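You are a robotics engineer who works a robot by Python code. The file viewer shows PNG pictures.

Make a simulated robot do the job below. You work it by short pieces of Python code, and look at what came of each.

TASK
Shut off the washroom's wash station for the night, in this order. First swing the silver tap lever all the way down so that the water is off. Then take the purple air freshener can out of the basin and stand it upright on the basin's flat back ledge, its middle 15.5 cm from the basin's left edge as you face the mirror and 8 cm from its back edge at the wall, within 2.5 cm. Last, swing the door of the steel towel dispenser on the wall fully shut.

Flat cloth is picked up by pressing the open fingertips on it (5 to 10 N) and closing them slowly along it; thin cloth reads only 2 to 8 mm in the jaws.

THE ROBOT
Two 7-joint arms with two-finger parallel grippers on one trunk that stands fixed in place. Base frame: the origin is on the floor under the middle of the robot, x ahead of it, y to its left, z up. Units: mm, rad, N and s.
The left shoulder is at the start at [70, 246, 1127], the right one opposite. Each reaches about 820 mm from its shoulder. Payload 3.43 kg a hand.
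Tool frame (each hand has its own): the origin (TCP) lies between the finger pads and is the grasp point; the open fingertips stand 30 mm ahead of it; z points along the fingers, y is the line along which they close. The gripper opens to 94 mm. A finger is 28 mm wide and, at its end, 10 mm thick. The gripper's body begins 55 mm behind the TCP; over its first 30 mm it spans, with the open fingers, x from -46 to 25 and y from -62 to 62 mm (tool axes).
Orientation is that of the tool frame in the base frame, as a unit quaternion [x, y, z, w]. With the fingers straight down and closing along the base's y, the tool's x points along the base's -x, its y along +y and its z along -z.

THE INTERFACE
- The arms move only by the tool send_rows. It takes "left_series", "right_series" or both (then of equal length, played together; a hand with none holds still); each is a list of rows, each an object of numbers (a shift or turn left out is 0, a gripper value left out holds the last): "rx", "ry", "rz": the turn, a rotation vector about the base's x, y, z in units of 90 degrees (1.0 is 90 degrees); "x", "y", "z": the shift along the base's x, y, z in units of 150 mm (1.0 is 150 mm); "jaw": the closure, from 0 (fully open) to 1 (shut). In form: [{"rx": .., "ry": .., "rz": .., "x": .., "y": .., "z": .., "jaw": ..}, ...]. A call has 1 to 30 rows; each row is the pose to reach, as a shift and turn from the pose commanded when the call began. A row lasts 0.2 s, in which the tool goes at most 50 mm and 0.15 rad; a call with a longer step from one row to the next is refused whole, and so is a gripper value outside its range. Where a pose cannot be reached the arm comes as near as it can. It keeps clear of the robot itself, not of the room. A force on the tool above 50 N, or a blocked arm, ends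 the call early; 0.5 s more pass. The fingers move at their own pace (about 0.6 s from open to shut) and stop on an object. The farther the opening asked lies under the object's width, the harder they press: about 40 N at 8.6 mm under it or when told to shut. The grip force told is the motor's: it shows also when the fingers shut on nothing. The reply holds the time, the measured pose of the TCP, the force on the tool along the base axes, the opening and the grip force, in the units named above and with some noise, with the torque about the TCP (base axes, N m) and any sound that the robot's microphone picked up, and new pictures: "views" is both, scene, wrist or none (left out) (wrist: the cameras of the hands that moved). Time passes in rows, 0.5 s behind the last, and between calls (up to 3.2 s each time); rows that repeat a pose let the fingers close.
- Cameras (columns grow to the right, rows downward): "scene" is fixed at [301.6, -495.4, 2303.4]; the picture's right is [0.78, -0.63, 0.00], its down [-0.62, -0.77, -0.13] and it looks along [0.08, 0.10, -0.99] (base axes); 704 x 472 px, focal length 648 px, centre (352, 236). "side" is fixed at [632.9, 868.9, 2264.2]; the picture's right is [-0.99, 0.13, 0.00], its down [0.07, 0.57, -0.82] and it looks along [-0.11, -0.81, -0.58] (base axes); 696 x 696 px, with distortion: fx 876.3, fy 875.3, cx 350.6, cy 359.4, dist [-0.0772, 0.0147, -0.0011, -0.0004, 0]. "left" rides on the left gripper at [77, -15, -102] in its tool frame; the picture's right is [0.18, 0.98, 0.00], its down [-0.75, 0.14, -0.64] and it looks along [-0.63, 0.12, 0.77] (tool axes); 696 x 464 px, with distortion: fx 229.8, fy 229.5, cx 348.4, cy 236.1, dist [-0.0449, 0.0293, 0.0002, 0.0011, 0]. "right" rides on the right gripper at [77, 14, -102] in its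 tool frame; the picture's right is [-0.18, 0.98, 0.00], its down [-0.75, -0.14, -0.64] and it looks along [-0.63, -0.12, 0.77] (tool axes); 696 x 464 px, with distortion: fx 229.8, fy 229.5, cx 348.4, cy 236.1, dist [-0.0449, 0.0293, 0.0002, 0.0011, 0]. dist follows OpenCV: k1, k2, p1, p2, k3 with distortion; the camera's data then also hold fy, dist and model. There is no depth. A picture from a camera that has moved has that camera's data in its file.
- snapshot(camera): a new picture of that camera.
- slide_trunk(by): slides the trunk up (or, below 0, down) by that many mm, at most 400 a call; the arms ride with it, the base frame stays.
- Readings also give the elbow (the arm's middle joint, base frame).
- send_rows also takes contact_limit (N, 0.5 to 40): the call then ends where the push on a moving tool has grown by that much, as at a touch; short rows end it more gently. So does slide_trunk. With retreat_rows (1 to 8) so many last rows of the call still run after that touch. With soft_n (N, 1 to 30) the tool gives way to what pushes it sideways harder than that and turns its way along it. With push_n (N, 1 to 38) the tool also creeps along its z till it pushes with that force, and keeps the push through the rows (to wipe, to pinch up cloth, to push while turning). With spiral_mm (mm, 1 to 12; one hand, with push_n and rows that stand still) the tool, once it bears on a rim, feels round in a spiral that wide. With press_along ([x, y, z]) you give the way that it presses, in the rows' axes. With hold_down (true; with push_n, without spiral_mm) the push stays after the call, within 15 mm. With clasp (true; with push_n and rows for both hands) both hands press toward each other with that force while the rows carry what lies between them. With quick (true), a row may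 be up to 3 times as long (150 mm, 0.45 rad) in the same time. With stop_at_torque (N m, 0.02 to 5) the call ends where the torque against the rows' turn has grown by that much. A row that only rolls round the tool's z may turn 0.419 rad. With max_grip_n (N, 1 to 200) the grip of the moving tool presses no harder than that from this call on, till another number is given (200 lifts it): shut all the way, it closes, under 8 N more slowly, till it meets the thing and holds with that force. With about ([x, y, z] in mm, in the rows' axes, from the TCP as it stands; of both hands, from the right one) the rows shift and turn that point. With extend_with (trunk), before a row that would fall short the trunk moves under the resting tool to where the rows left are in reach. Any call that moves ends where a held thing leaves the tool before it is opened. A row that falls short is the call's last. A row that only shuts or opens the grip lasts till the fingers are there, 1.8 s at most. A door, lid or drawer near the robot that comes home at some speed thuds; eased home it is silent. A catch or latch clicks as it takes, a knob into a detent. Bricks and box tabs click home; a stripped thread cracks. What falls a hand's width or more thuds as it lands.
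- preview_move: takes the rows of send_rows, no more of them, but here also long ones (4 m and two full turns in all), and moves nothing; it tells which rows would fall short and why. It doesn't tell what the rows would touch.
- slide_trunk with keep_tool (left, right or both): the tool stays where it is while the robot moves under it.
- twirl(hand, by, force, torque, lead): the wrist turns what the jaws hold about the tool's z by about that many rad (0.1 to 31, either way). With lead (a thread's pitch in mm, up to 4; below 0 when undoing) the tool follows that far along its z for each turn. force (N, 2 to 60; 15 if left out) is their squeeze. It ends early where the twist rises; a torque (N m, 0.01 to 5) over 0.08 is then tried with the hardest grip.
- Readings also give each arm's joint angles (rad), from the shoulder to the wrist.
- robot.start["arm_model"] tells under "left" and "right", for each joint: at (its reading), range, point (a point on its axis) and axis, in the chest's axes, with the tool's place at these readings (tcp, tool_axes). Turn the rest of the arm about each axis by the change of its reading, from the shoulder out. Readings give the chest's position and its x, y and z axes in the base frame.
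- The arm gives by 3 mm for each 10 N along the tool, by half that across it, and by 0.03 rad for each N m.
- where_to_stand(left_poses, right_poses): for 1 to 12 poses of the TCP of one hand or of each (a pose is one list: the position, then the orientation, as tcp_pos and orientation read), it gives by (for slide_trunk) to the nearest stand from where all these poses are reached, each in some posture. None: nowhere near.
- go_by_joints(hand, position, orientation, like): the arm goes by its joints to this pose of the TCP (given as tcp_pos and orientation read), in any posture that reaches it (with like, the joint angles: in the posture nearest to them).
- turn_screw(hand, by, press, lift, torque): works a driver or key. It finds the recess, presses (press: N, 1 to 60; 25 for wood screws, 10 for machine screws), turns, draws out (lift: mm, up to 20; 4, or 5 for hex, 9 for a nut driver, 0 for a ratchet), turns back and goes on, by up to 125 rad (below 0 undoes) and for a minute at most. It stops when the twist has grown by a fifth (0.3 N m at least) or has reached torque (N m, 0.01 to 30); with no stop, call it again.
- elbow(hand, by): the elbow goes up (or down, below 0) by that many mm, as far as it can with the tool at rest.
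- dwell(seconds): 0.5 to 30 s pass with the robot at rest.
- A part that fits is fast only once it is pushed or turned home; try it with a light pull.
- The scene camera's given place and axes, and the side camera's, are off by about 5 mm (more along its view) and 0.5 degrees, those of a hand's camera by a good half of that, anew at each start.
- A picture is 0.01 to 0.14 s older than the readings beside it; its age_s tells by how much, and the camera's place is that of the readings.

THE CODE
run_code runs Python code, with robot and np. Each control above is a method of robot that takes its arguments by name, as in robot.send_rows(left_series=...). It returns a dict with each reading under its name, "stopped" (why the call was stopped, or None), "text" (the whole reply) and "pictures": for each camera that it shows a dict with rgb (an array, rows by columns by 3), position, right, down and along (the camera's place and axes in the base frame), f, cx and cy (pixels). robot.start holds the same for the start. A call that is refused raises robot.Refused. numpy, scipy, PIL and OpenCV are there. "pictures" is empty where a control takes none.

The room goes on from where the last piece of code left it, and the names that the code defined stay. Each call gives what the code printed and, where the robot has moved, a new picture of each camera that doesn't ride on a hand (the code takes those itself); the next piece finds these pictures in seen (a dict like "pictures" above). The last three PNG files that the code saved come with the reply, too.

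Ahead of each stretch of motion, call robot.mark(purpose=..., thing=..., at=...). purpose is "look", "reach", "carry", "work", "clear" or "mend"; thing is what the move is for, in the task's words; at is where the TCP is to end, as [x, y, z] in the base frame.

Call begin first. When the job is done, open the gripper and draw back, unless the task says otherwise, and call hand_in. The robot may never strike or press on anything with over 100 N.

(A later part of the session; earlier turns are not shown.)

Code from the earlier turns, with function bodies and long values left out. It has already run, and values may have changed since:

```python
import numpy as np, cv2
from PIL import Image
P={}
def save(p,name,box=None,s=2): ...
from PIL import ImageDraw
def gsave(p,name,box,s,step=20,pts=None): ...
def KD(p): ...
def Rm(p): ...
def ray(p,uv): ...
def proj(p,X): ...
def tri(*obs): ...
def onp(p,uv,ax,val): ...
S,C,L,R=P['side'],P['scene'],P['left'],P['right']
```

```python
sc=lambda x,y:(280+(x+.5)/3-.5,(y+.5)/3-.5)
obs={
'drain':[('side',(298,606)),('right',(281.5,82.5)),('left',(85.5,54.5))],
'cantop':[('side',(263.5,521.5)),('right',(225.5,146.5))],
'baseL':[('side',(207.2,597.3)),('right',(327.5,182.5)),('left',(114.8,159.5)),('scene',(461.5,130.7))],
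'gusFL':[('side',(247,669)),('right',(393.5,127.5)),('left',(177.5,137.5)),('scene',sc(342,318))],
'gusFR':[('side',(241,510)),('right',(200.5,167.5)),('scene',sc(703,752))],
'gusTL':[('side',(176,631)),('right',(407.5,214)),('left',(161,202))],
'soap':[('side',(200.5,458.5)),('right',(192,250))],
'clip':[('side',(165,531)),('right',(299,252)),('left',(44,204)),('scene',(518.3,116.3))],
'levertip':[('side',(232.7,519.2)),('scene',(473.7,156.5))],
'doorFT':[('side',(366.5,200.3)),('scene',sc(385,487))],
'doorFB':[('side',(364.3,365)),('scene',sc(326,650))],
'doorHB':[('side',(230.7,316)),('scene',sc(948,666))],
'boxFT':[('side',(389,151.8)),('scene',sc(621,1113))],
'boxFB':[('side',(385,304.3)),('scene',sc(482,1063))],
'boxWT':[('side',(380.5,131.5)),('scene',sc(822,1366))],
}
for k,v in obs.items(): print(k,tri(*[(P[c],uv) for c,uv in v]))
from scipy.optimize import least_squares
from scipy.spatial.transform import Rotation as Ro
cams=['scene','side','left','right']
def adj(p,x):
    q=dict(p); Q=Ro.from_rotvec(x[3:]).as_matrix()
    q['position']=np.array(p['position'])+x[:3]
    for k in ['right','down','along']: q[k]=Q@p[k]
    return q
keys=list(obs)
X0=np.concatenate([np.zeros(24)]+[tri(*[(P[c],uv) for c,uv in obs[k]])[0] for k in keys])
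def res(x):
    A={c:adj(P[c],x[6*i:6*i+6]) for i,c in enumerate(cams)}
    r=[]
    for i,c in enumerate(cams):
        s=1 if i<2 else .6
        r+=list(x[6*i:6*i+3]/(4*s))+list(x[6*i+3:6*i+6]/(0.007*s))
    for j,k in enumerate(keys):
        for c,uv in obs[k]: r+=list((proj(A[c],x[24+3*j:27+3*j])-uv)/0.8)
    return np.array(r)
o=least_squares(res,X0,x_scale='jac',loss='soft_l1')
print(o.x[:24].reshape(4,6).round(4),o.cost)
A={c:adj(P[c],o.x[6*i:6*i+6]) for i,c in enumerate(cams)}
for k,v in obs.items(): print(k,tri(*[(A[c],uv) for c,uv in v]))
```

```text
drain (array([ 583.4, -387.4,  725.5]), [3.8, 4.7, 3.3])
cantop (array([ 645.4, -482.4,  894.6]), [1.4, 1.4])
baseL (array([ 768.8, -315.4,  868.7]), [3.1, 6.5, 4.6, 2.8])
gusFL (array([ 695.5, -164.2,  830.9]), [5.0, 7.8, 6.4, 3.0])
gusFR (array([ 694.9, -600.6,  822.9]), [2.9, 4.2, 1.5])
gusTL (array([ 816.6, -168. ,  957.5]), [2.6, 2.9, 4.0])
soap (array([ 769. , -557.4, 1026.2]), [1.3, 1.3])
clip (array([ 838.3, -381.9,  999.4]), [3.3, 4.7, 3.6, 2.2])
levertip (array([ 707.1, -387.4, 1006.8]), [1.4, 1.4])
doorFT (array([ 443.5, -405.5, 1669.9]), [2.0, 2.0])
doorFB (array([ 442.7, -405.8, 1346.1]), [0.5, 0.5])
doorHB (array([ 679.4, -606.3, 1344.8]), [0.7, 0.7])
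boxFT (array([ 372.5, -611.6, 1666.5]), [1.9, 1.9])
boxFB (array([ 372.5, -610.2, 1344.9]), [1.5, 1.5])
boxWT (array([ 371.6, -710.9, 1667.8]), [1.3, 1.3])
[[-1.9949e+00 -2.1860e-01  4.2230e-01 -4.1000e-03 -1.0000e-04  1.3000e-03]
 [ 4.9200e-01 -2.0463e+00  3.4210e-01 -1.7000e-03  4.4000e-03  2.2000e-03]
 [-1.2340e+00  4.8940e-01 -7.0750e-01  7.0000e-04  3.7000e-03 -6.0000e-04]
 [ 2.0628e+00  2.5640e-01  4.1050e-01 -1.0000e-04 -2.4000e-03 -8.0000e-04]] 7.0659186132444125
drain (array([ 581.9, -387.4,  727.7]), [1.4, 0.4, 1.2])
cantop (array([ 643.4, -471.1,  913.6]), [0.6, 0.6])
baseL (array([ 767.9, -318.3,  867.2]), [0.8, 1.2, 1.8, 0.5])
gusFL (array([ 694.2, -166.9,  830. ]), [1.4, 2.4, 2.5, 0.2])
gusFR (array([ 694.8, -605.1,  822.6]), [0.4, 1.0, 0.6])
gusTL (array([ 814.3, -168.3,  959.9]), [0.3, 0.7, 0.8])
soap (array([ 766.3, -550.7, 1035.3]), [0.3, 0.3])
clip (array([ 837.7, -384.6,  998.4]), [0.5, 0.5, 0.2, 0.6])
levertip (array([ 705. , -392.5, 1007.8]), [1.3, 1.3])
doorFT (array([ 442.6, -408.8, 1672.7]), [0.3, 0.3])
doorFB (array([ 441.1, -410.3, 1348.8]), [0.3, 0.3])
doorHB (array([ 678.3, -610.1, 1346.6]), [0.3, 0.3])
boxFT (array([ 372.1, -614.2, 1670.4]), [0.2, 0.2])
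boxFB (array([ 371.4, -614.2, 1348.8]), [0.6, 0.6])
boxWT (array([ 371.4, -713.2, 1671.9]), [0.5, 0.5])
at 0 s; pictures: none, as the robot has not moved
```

```python
S,C,L,R=A['side'],A['scene'],A['left'],A['right']
def mir(p,x0=839):
    q=dict(p);M=np.diag([-1,1,1.])
    q['position']=M@p['position']+np.array([2*x0,0,0])
    for k in ['right','down','along']: q[k]=M@p[k]
    return q
print('cantop mir',tri((S,(263.5,521.5)),(R,(225.5,146.5)),(mir(C),sc(955,316))))
print('soap mir',tri((S,(200.5,458.5)),(R,(192,250)),(mir(C),sc(975,455))))
print('can base',tri((S,(268,579)),(C,(453,225)),(R,(256,121))))
# ledge edges
for nm,p,uvs in [('front R',R,[(390,152),(315,168),(210,187)]),('back R',R,[(394,190.5),(320,201)]),('front S',S,[(229,650),(227,505)]),('back S',S,[(184.5,630),(187.5,504)]),('frontL',L,[(168,153),(100,142)]),('backL',L,[(162,180),(120,175)]),('frontC',C,[(430,120),(462,158)])]:
    print(nm,[[onp(p,uv,2,z) for z in (850,860)] for uv in uvs])
print('left edge R',[[onp(R,uv,2,z) for z in (810,825)] for uv in [(401,60),(401.5,120),(402,150)]])
print('left edge L',[[onp(L,uv,2,z) for z in (780,800)] for uv in [(166,0),(191,100),(202,172)]])
print('top corner', onp(R,(416,228),2,985),onp(S,(161,623),2,990))
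def cyl(c,r,z0,z1,n=16):
    return [(c[0]+r*np.cos(t),c[1]+r*np.sin(t),z) for z in (z0,z1) for t in np.linspace(0,2*np.pi,n,endpoint=False)]
pts=cyl((644,-468),22.5,735,890)+[(644,-468,915)]
gsave(S,'a.png',(230,500,310,610),9,10,pts)
gsave(R,'b.png',(200,90,300,180),9,10,pts)
gsave(C,'c.png',(420,190,500,250),9,10,pts)
```

```text
cantop mir (array([ 645.2, -470.9,  911.3]), [2.5, 2.2, 4.5])
soap mir (array([ 766.9, -551.7, 1034.3]), [0.7, 0.2, 0.5])
can base (array([ 643.2, -472. ,  731.1]), [1.2, 1.4, 2.0])
front R [[array([ 732.5, -179.8,  850. ]), array([ 728.6, -181. ,  860. ])], [array([ 737.2, -340.9,  850. ]), array([ 733.2, -338.6,  860. ])], [array([ 734.5, -590.9,  850. ]), array([ 730.6, -583.3,  860. ])]]
back R [[array([ 823.6, -177.4,  850. ]), array([ 817.8, -178.5,  860. ])], [array([ 819.1, -351.9,  850. ]), array([ 813.4, -349.3,  860. ])]]
front S [[array([ 726.9, -198.3,  850. ]), array([ 726.3, -190.7,  860. ])], [array([ 724.6, -596.7,  850. ]), array([ 723.9, -586.4,  860. ])]]
back S [[array([ 813.1, -255.7,  850. ]), array([ 811.8, -247.8,  860. ])], [array([ 814.3, -610.5,  850. ]), array([ 813.1, -600. ,  860. ])]]
frontL [[array([ 734.3, -191.5,  850. ]), array([ 729.4, -184.4,  860. ])], [array([ 737.4, -347.4,  850. ]), array([ 732.4, -337.6,  860. ])]]
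backL [[array([ 819.6, -232.5,  850. ]), array([ 813.2, -224.7,  860. ])], [array([ 825. , -341.2,  850. ]), array([ 818.5, -331.5,  860. ])]]
frontC [[array([ 732.6, -250.7,  850. ]), array([ 729.6, -252.4,  860. ])], [array([ 732.5, -366.2,  850. ]), array([ 729.5, -367. ,  860. ])]]
left edge R [[array([ 585.6, -143.8,  810. ]), array([ 584.5, -146.4,  825. ])], [array([ 685.8, -147.1,  810. ]), array([ 681.8, -149.6,  825. ])], [array([ 748.3, -148.7,  810. ]), array([ 742.5, -151.2,  825. ])]]
left edge L [[array([ 441.4, -140.4,  780. ]), array([ 441.4, -129.1,  800. ])], [array([ 613.6, -141.2,  780. ]), array([ 608.3, -129.9,  800. ])], [array([ 813.1, -155.9,  780. ]), array([ 801.9, -144.2,  800. ])]]
top corner [ 831.5 -157.7  985. ] [ 837.4 -164.8  990. ]
at 0 s; pictures: a.png, b.png, c.png
```

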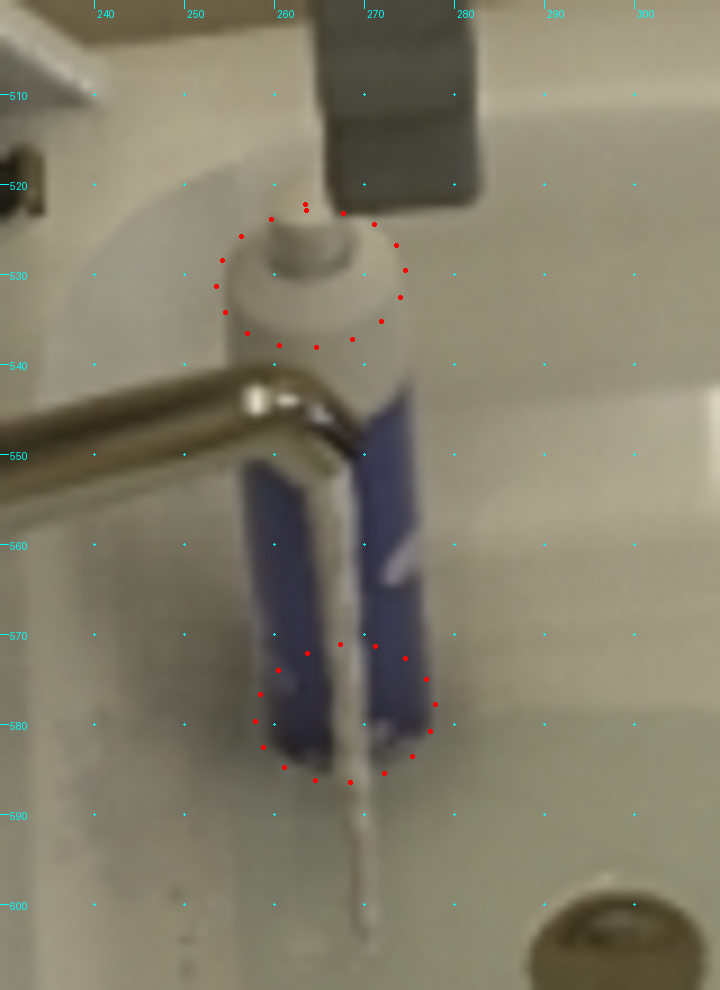

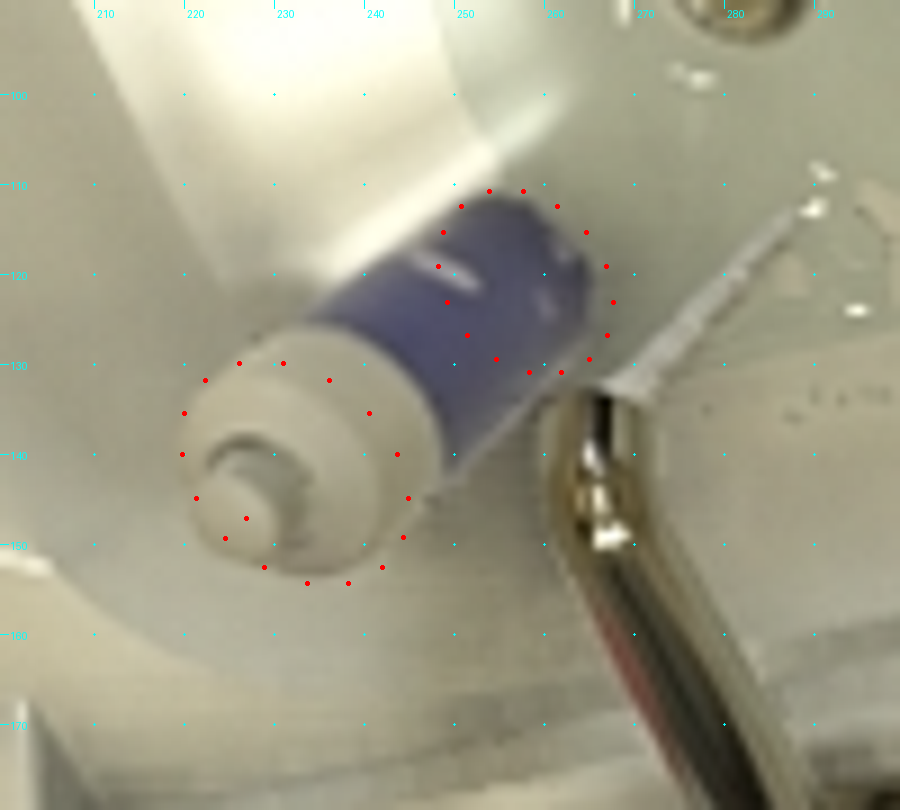

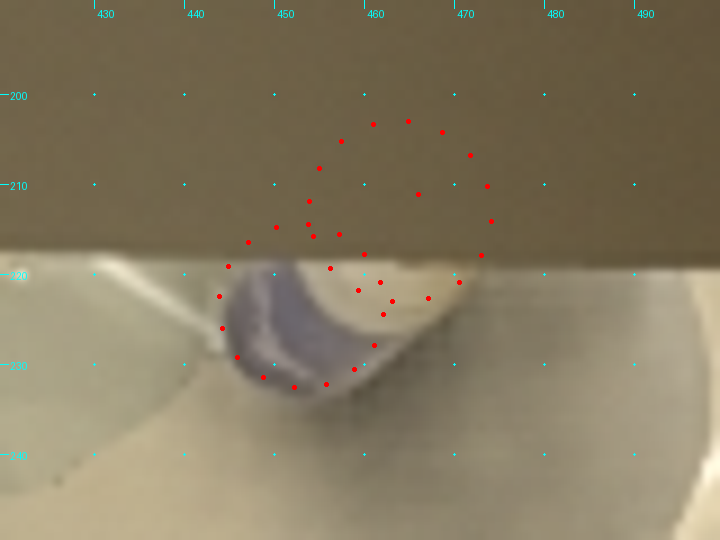

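```python
def projN(p,X):
    K,D=KD(p); c=(X-p['position'])@Rm(p).T
    return cv2.projectPoints(c.reshape(-1,3),np.zeros(3),np.zeros(3),K,D)[0].reshape(-1,2)
def ortho(p,z,xr=(380,880),yr=(-680,-100),s=1.2,step=50):
    xs=np.arange(xr[1],xr[0],-1/s);ys=np.arange(yr[1],yr[0],-1/s)
    Y,X=np.meshgrid(ys,xs);G=np.stack([X,Y,np.full_like(X,z)],-1).reshape(-1,3)
    uv=projN(p,G).reshape(X.shape+(2,)).astype(np.float32)
    im=Image.fromarray(cv2.remap(p['rgb'],uv[...,0],uv[...,1],cv2.INTER_CUBIC));d=ImageDraw.Draw(im)
    for x in range(-(-xr[0]//step)*step,xr[1],step):
        d.text((0,(xr[1]-x)*s),str(x),fill=(255,0,0))
        for y in range(-(-yr[0]//step)*step,yr[1]+1,step):
            u,v=(yr[1]-y)*s,(xr[1]-x)*s; d.line([u-3,v,u+3,v],fill=(255,0,0));d.line([u,v-3,u,v+3],fill=(255,0,0))
    for y in range(-(-yr[0]//step)*step,yr[1]+1,step): d.text(((yr[1]-y)*s,0),str(y),fill=(255,0,0))
    return im
ortho(C,815,s=2).save('a.png');ortho(R,815,s=2).save('b.png')
ims=[ortho(p,861,(690,860),(-420,-120),2.4,20) for p in (C,R,S,L)]
W,H=ims[0].size;im=Image.new('RGB',(2*W,2*H))
for i,k in enumerate(ims): im.paste(k,((i%2)*W,(i//2)*H))
im.save('c.png')
```

```text
at 0 s; pictures: a.png, b.png, c.png
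```

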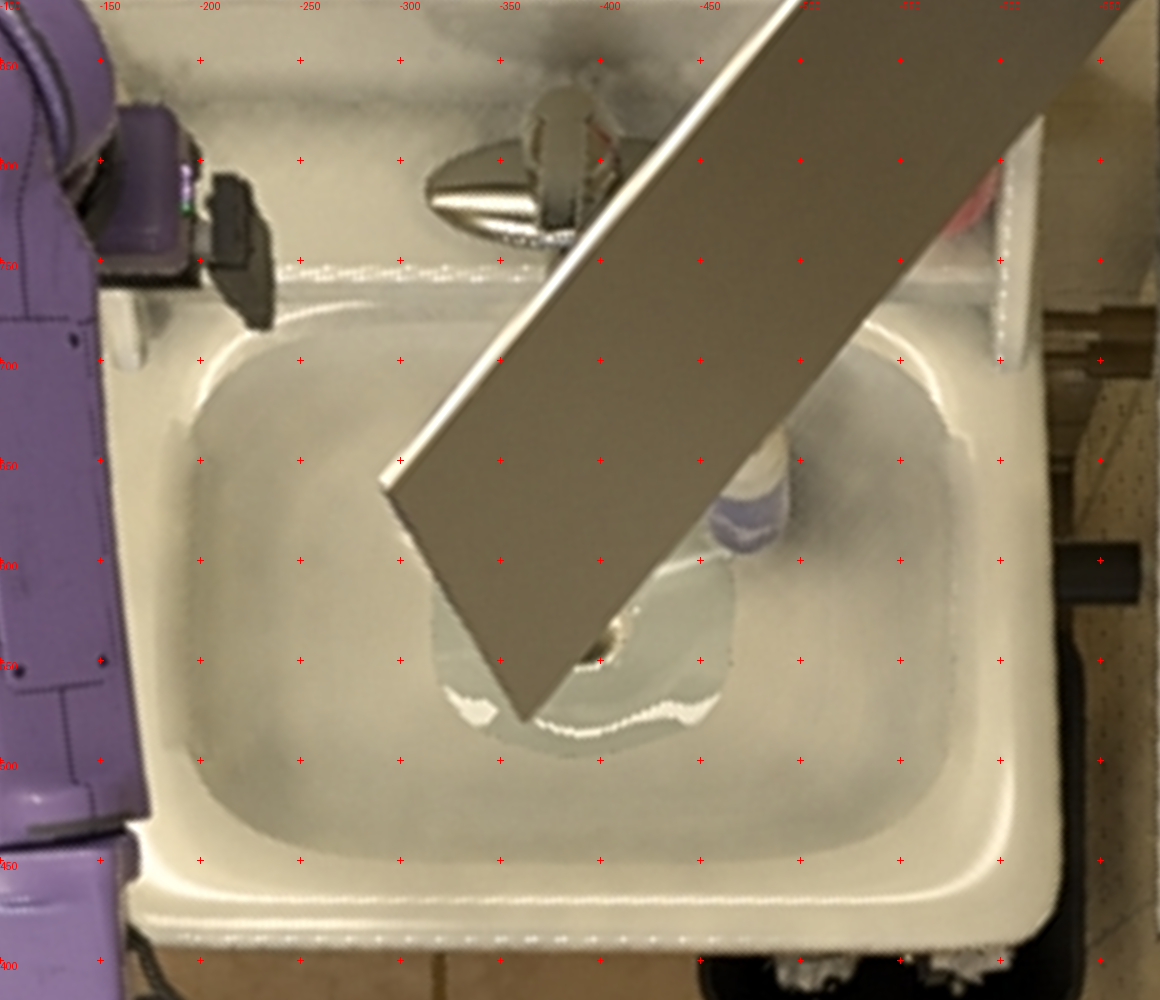

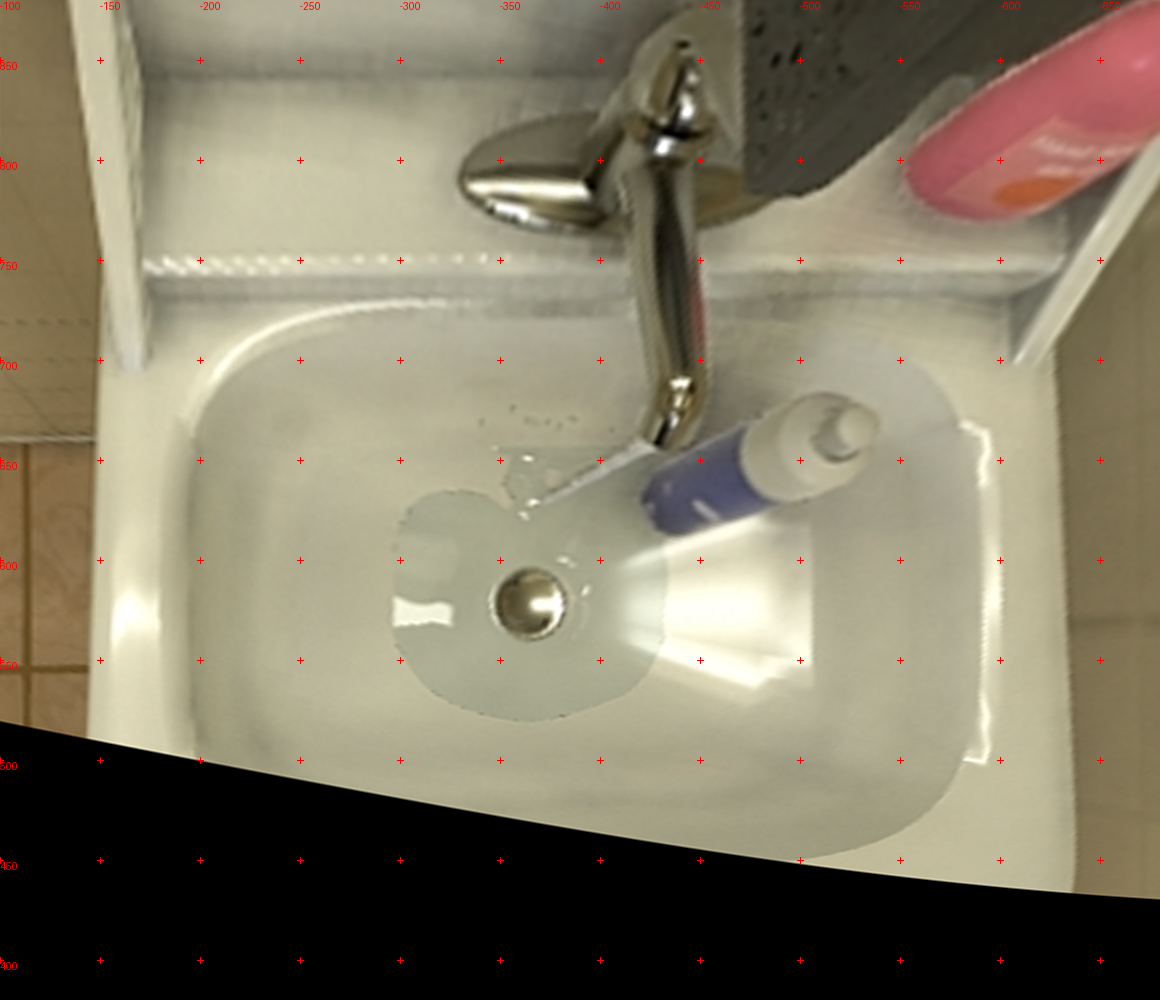

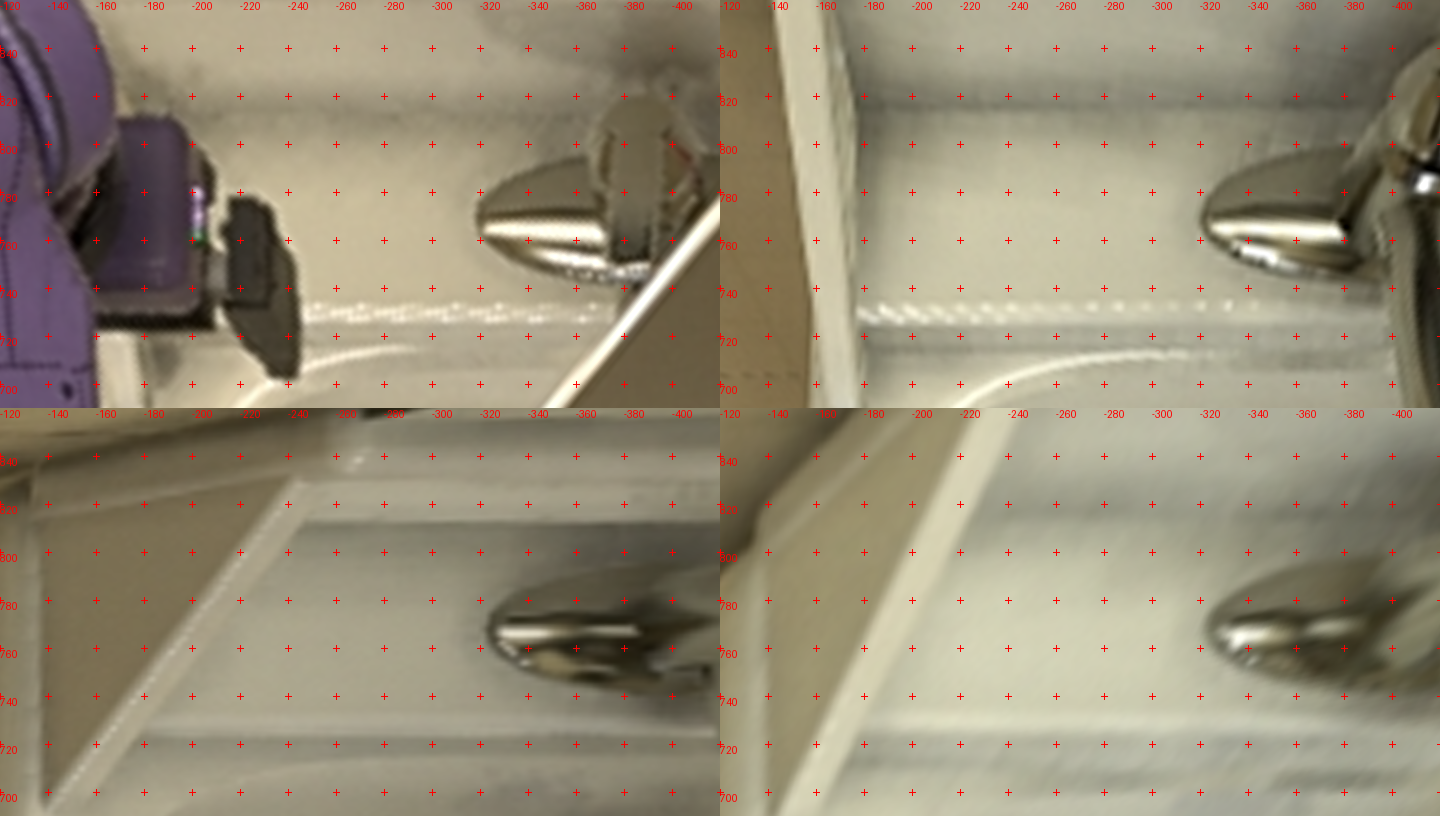

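```python
print('lever line',[onp(S,uv,1,-393) for uv in [(232,518.5),(215,529.5),(203,537.5),(203,547),(260,544.5),(267.5,551)]])
print('knob',onp(S,(351,283.5),1,-428))
st=dict(robot.start)
def ori(tilt,yaw=0):
    return Ro.from_euler('z',yaw,degrees=True)*Ro.from_euler('y',-tilt,degrees=True)*Ro.from_quat([0,1,0,0])
from scipy.interpolate import CubicSpline, PchipInterpolator
from scipy.spatial.transform import Slerp
def cur(): return np.array(st['right_tcp_pos'],float),Ro.from_quat(st['right_orientation'])
def mkrows(ps,Rs,js):
    p0,R0=cur();rows=[]
    for p,Q,j in zip(ps,Rs,js):
        d=(np.array(p)-p0)/150;r=(Q*R0.inv()).as_rotvec()/(np.pi/2)
        w=dict(x=d[0],y=d[1],z=d[2],rx=r[0],ry=r[1],rz=r[2])
        if j is not None: w['jaw']=j
        rows.append({k:float(v) for k,v in w.items()})
    return rows
def path(wps,n,jaw=None,ease=True):
    p0,R0=cur();pts=np.array([p0]+[w[0] for w in wps],float);Rs=Ro.concatenate([R0]+[w[1] for w in wps])
    seg=np.maximum(np.linalg.norm(np.diff(pts,axis=0),axis=1),[330*(Rs[i+1]*Rs[i].inv()).magnitude() for i in range(len(wps))])
    s=np.r_[0,np.cumsum(seg)];s/=s[-1]
    v=np.ones(n)
    if ease and n>4: v[0]=v[-1]=.35;v[1]=v[-2]=.75
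    t=np.clip(np.cumsum(v)/v.sum(),0,1)
    ps=PchipInterpolator(s,pts)(t);Q=Slerp(s,Rs)(t)
    js=[None]*n if jaw is None else [jaw(x) if callable(jaw) else jaw for x in t]
    return mkrows(ps,Q,js),ps,Q
def send(rows,**k):
    global st
    r=robot.send_rows(right_series=rows,**k);st=r
    print('\n'.join(l for l in r['text'].split('\n') if not l.startswith('left_')));return r
print(ori(35).as_matrix().round(2))
rows,ps,Q=path([((668,-330,1110),ori(22)),((703,-393,1056),ori(35))],10,jaw=lambda t:float(min(1,t*1.2)))
print(ps.round());print(robot.preview_move(right_series=rows)['text'])
pose=lambda p,Q:list(map(float,p))+list(map(float,Q.as_quat()))
print(robot.where_to_stand(right_poses=[pose((703,-393,1056),ori(35)),pose((643,-471,862),ori(35,15)),pose((761,-290,990),ori(35)),pose((761,-290,1020),ori(35))])['text'])
```

```text
lever line [array([ 705. , -393. , 1008.8]), array([ 741. , -393. ,  981.9]), array([ 766.8, -393. ,  962.1]), array([ 769.5, -393. ,  934.7]), array([ 654. , -393. ,  927.6]), array([ 639.8, -393. ,  906.3])]
knob [ 464.1 -428.  1510. ]
[[-0.82  0.    0.57]
 [ 0.    1.    0.  ]
 [-0.57  0.   -0.82]]
[[ 627. -252. 1210.]
 [ 633. -263. 1192.]
 [ 641. -279. 1170.]
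 [ 650. -296. 1149.]
 [ 659. -313. 1128.]
 [ 669. -331. 1109.]
 [ 679. -350. 1091.]
 [ 690. -370. 1074.]
 [ 699. -386. 1061.]
 [ 703. -393. 1056.]]
every row is in reach
by: 0.0
at 0 s; pictures: scene, side
```

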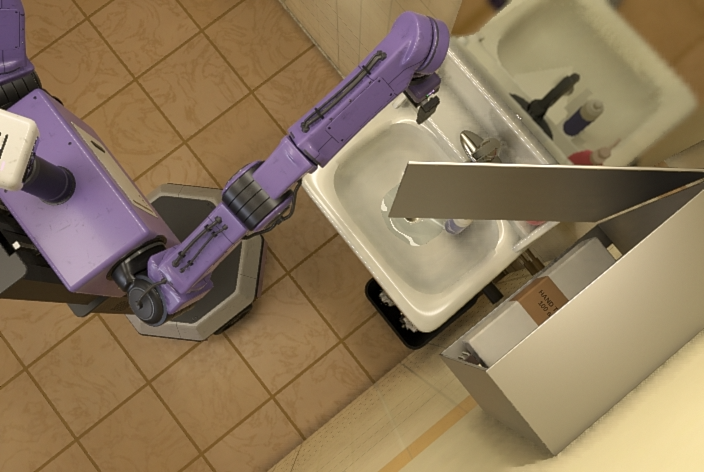

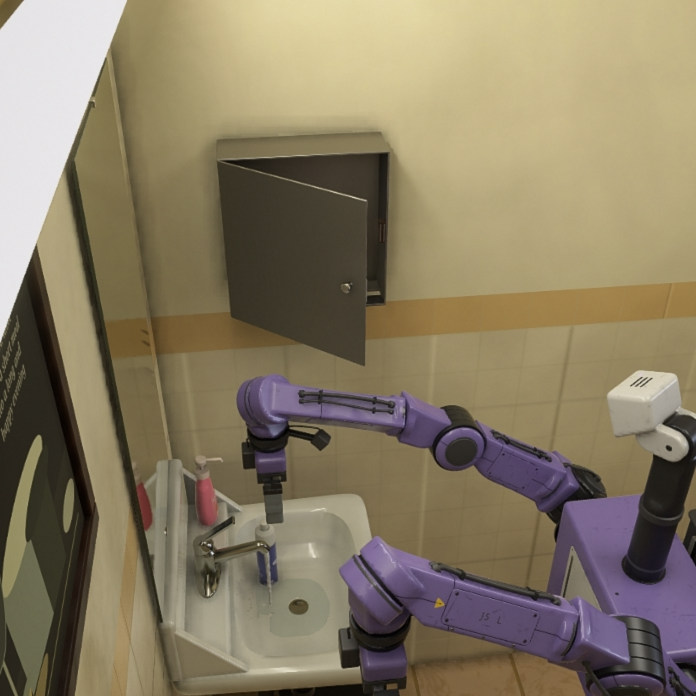

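```python
robot.mark(purpose='reach',thing='silver tap lever',at=[703,-393,1056])
r=send(rows,views='both')
xb=o.x[:24].reshape(4,6)
R00=Ro.from_quat(robot.start['right_orientation'])
def fix(p,c):
    x=xb[cams.index(c)].copy()
    if c=='right':
        D=cur()[1]*R00.inv(); x=np.r_[D.apply(x[:3]),D.apply(x[3:])]
    return adj(p,x)
def snap(c): return fix(robot.snapshot(camera=c)['pictures'][c],c)
R1=snap('right');S1=snap('side')
gsave(R1,'a.png',(0,0,696,464),2,50,[(705,-393,1008),(741,-393,982),(654,-393,928)]+cyl((643,-471),22,732,888))
gsave(S1,'b.png',(160,420,340,620),6,20)
```

```text
clock: 2.6
right_tcp_pos: [703.7, -394.4, 1057.7]
right_orientation: [-0.002, 0.954, 0.001, 0.299]
right_ft_force: [0.4, 0.5, -0.1]
right_ft_torque: [-0.02, 0.02, 0.05]
right_width: 0.1
right_grasp_force: 31.1
right_joint angles: [2.395, 0.314, -0.035, 1.175, 0.129, -0.702, -0.094]
right_elbow: [279.2, -335.6, 1309.2]
right joints allow a turn about the tool's z of: [3.491, -3.491]
trunk travel left (down, up): [-707.0, 133.0]
chest position: [-0.1, 0.6, 1126.6]
chest axes: [[1.0, 0.0, -0.0002], [0.0, 1.0, -0.0001], [0.0002, 0.0001, 1.0]]
at 3 s; pictures: scene, side, a.png, b.png
```

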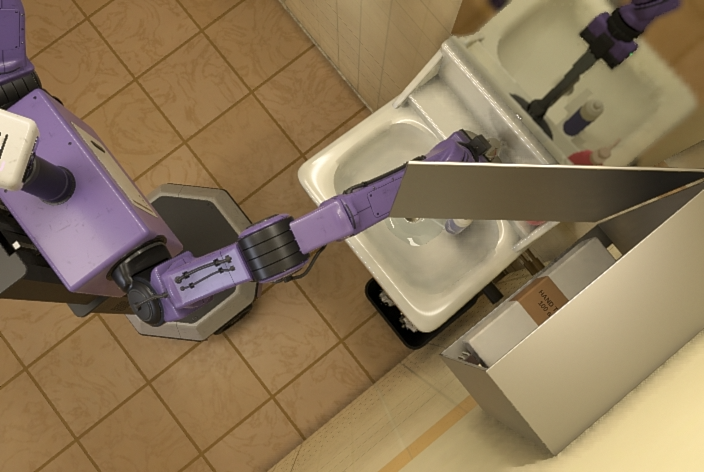

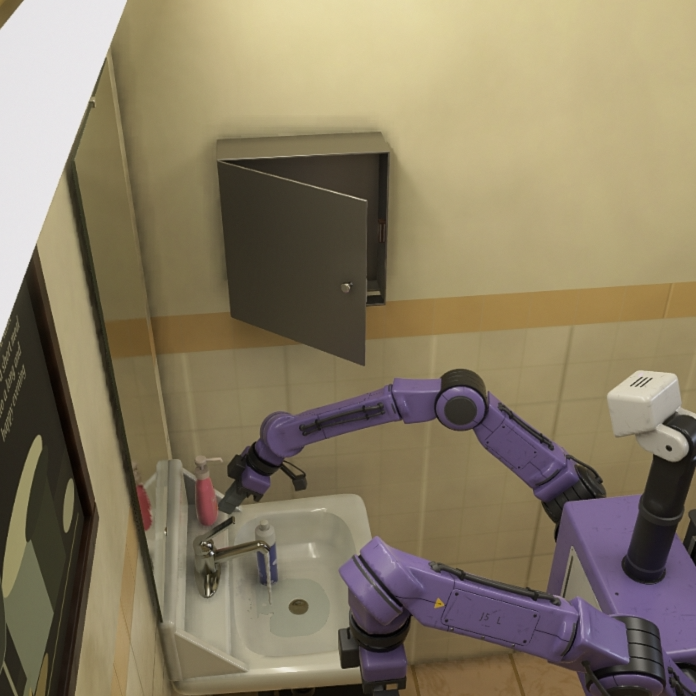

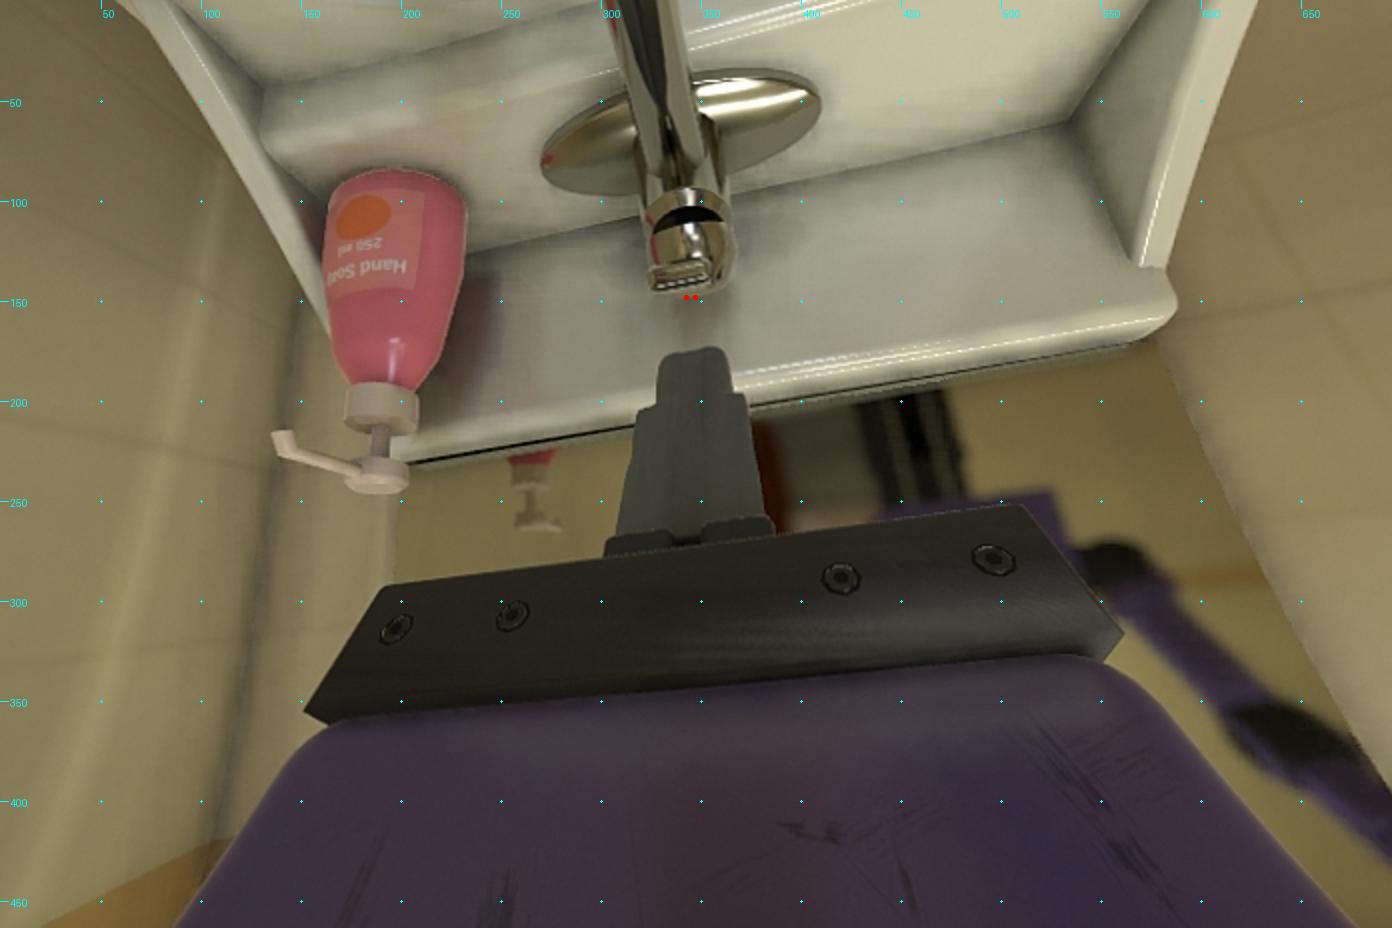

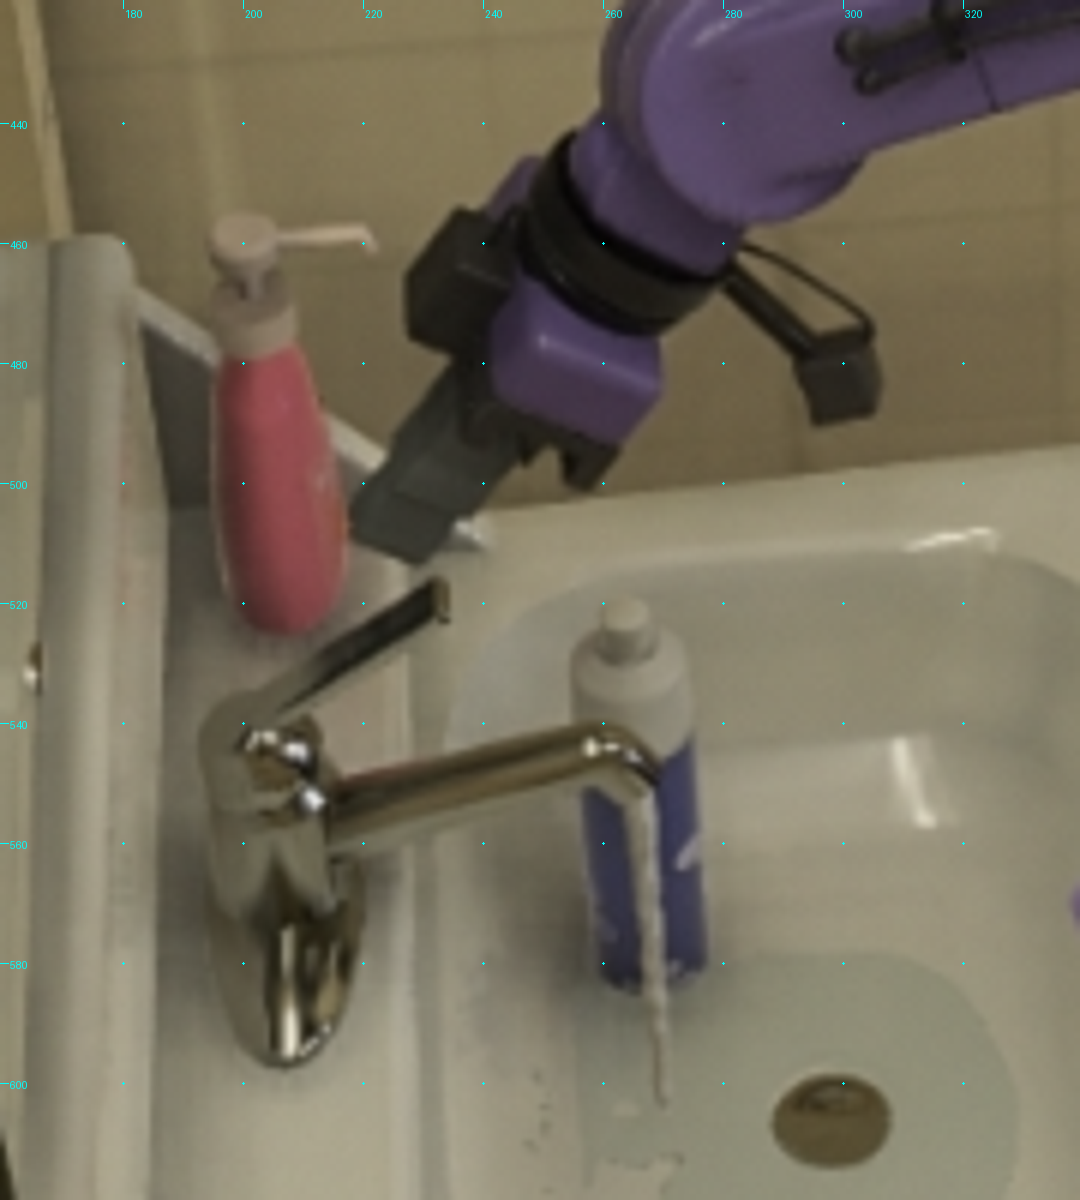

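```python
print(tri((R1,(339,140)),(S,(232.7,519.2)),(C,(473.7,156.5))))
piv=np.array([769,-394.5,930.])
ps=[(708,-394.5,1045),(710,-394.5,1034)]
for a in np.arange(50,4,-4):
    a=np.radians(a);ps.append(piv+85*np.array([-np.cos(a),0,np.sin(a)])+[-6,0,31])
print(np.round(ps))
robot.mark(purpose='work',thing='silver tap lever',at=[683,-394,990])
r=send(mkrows(ps,[ori(35)]*len(ps),[None]*len(ps)),contact_limit=15)
R2=snap('right');S1=snap('side')
gsave(R2,'a.png',(0,0,696,464),2,50)
gsave(S1,'b.png',(160,420,340,620),6,20)
```

```text
(array([ 704.9, -394. , 1004.2]), [2.1, 1.4, 2.8])
[[ 708. -394. 1045.]
 [ 710. -394. 1034.]
 [ 708. -394. 1026.]
 [ 704. -394. 1022.]
 [ 700. -394. 1018.]
 [ 696. -394. 1013.]
 [ 693. -394. 1009.]
 [ 689. -394. 1004.]
 [ 687. -394.  998.]
 [ 684. -394.  993.]
 [ 682. -394.  987.]
 [ 681. -394.  982.]
 [ 679. -394.  976.]
 [ 678. -394.  970.]]
clock: 6.6
right_tcp_pos: [685.4, -394.1, 998.1]
right_orientation: [0.004, 0.951, -0.001, 0.308]
right_ft_force: [1.2, 0.8, 2.6]
right_ft_torque: [0.03, -0.04, 0.01]
right_width: 0.1
right_grasp_force: 31.5
right_joint angles: [2.384, 0.34, -0.049, 1.344, 0.075, -0.466, -0.178]
right_elbow: [278.7, -344.8, 1303.1]
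right joints allow a turn about the tool's z of: [3.665, -3.665]
trunk travel left (down, up): [-707.0, 133.0]
chest position: [-0.3, 0.7, 1126.5]
chest axes: [[1.0, -0.0001, 0.0], [0.0001, 1.0, -0.0002], [0.0, 0.0002, 1.0]]
stopped in row 12 (right hand): the force on the tool changed by as much as was asked; the commanded pose now lies on the row's line, as far along as the tool got
at 7 s; pictures: scene, side, a.png, b.png
```

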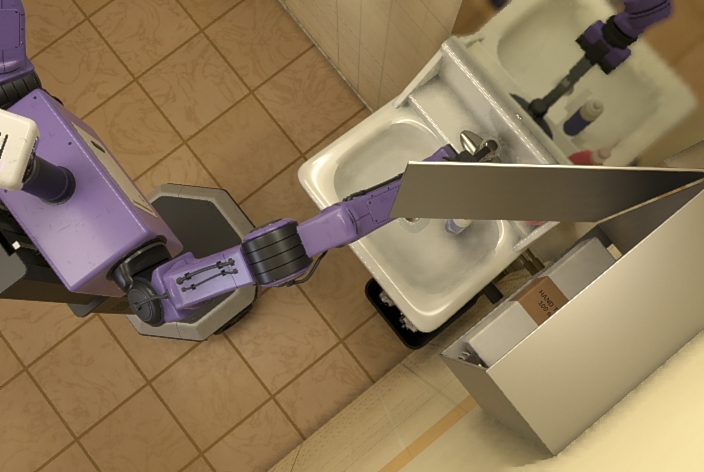

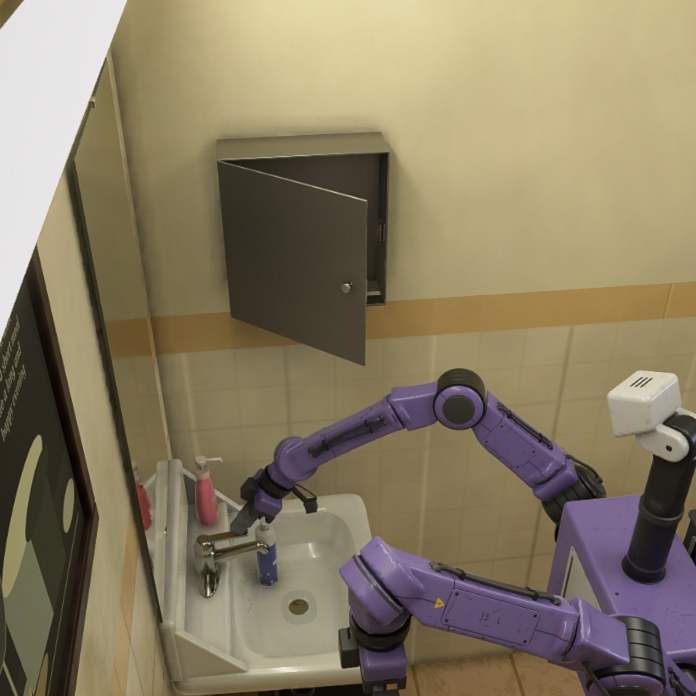

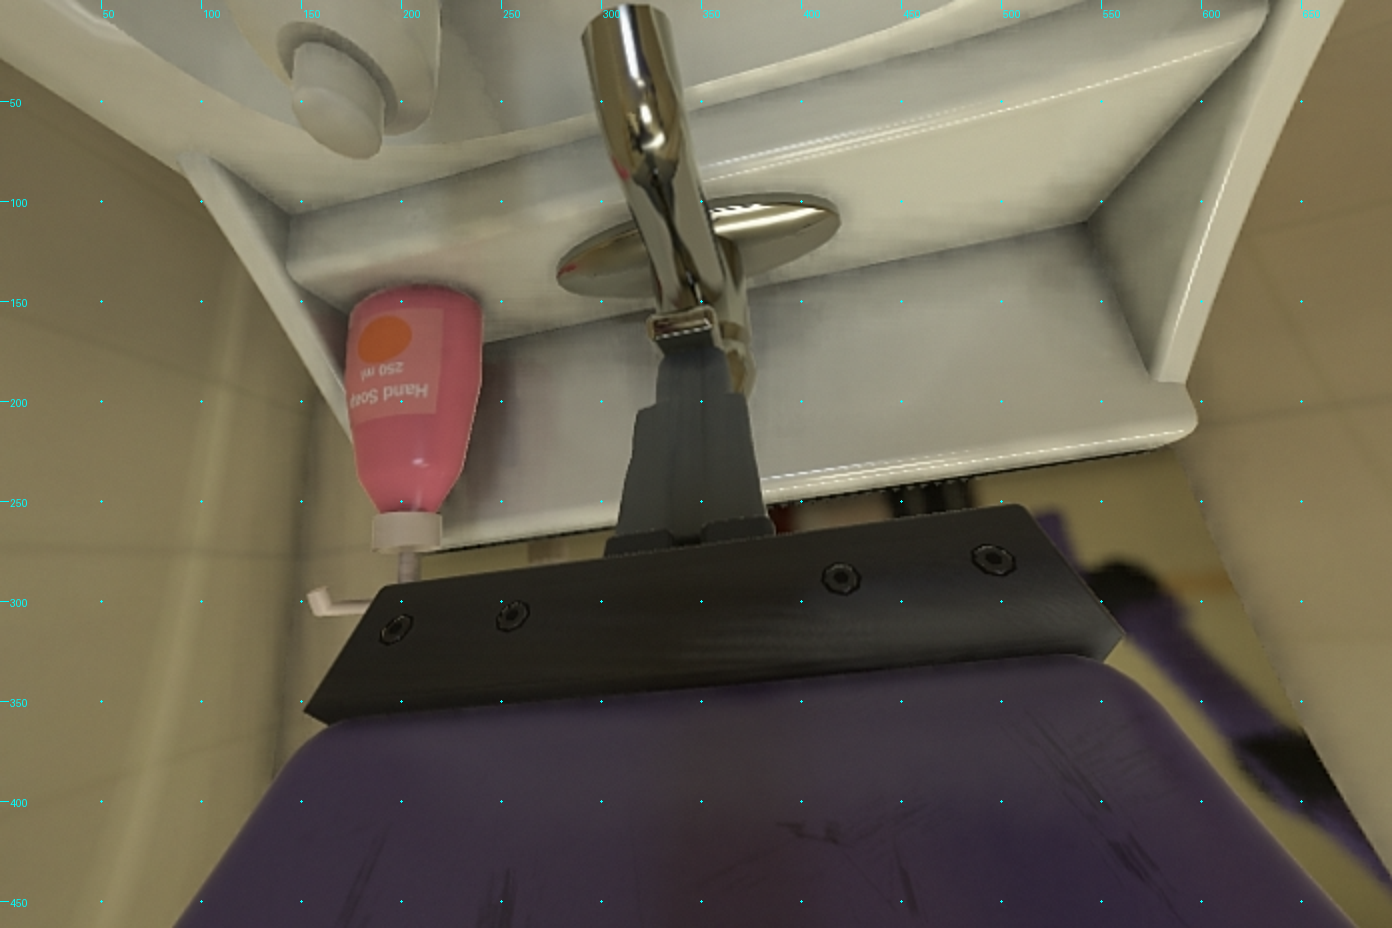

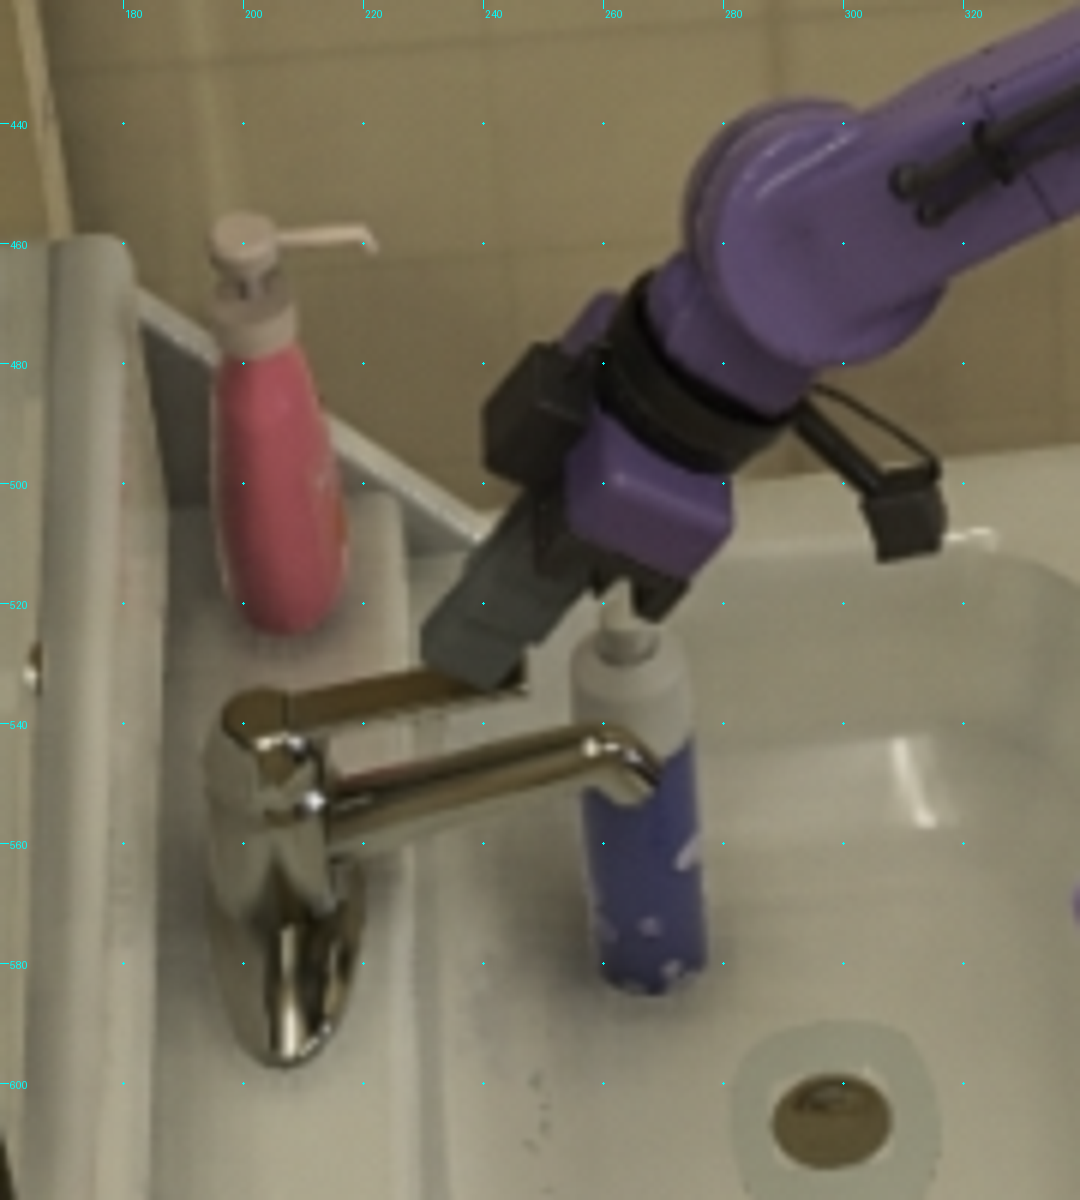

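```python
C1=snap('scene')
print('nozzle',tri((R2,(168,60)),(S1,(263.5,522)),(R,(225.5,146.5))))
print('spout tip',tri((R2,(311,8)),(S1,(267.3,551.5)),(R,(266.5,133.5))))
print('plate L',tri((R2,(419,106)),(R1,(410,47)),(R,(327.5,182.5)),(S,(207.2,597.3)),(C,(461.5,130.7))))
print('ledge back-left corner',tri((R2,(543,110)),(R1,(534.5,59.5)),(R,(394.5,190.5))))
print('lever tip',tri((R2,(340,163)),(S1,(246.5,531))))
print('spout edges',onp(R2,(291,20),2,915),onp(R2,(334,10),2,915))
ortho(C1,815,s=2).save('a.png')
gsave(R2,'b.png',(100,0,400,200),4,50,cyl((643,-472),22,732,885)+cyl((643,-472),9,895,910))
```

```text
nozzle (array([ 643.8, -473.9,  908.6]), [0.6, 0.8, 0.4])
spout tip (array([ 639.7, -394.1,  904. ]), [0.7, 0.6, 1.2])
plate L (array([ 767. , -319.2,  862.6]), [2.0, 3.7, 2.5, 2.4, 2.6])
ledge back-left corner (array([ 813.7, -175.8,  860.7]), [2.2, 1.9, 3.9])
lever tip (array([ 678.4, -394.5,  966.7]), [1.4, 1.4])
spout edges [ 636.6 -403.1  915. ] [ 637.3 -383.3  915. ]
at 7 s; pictures: a.png, b.png
```

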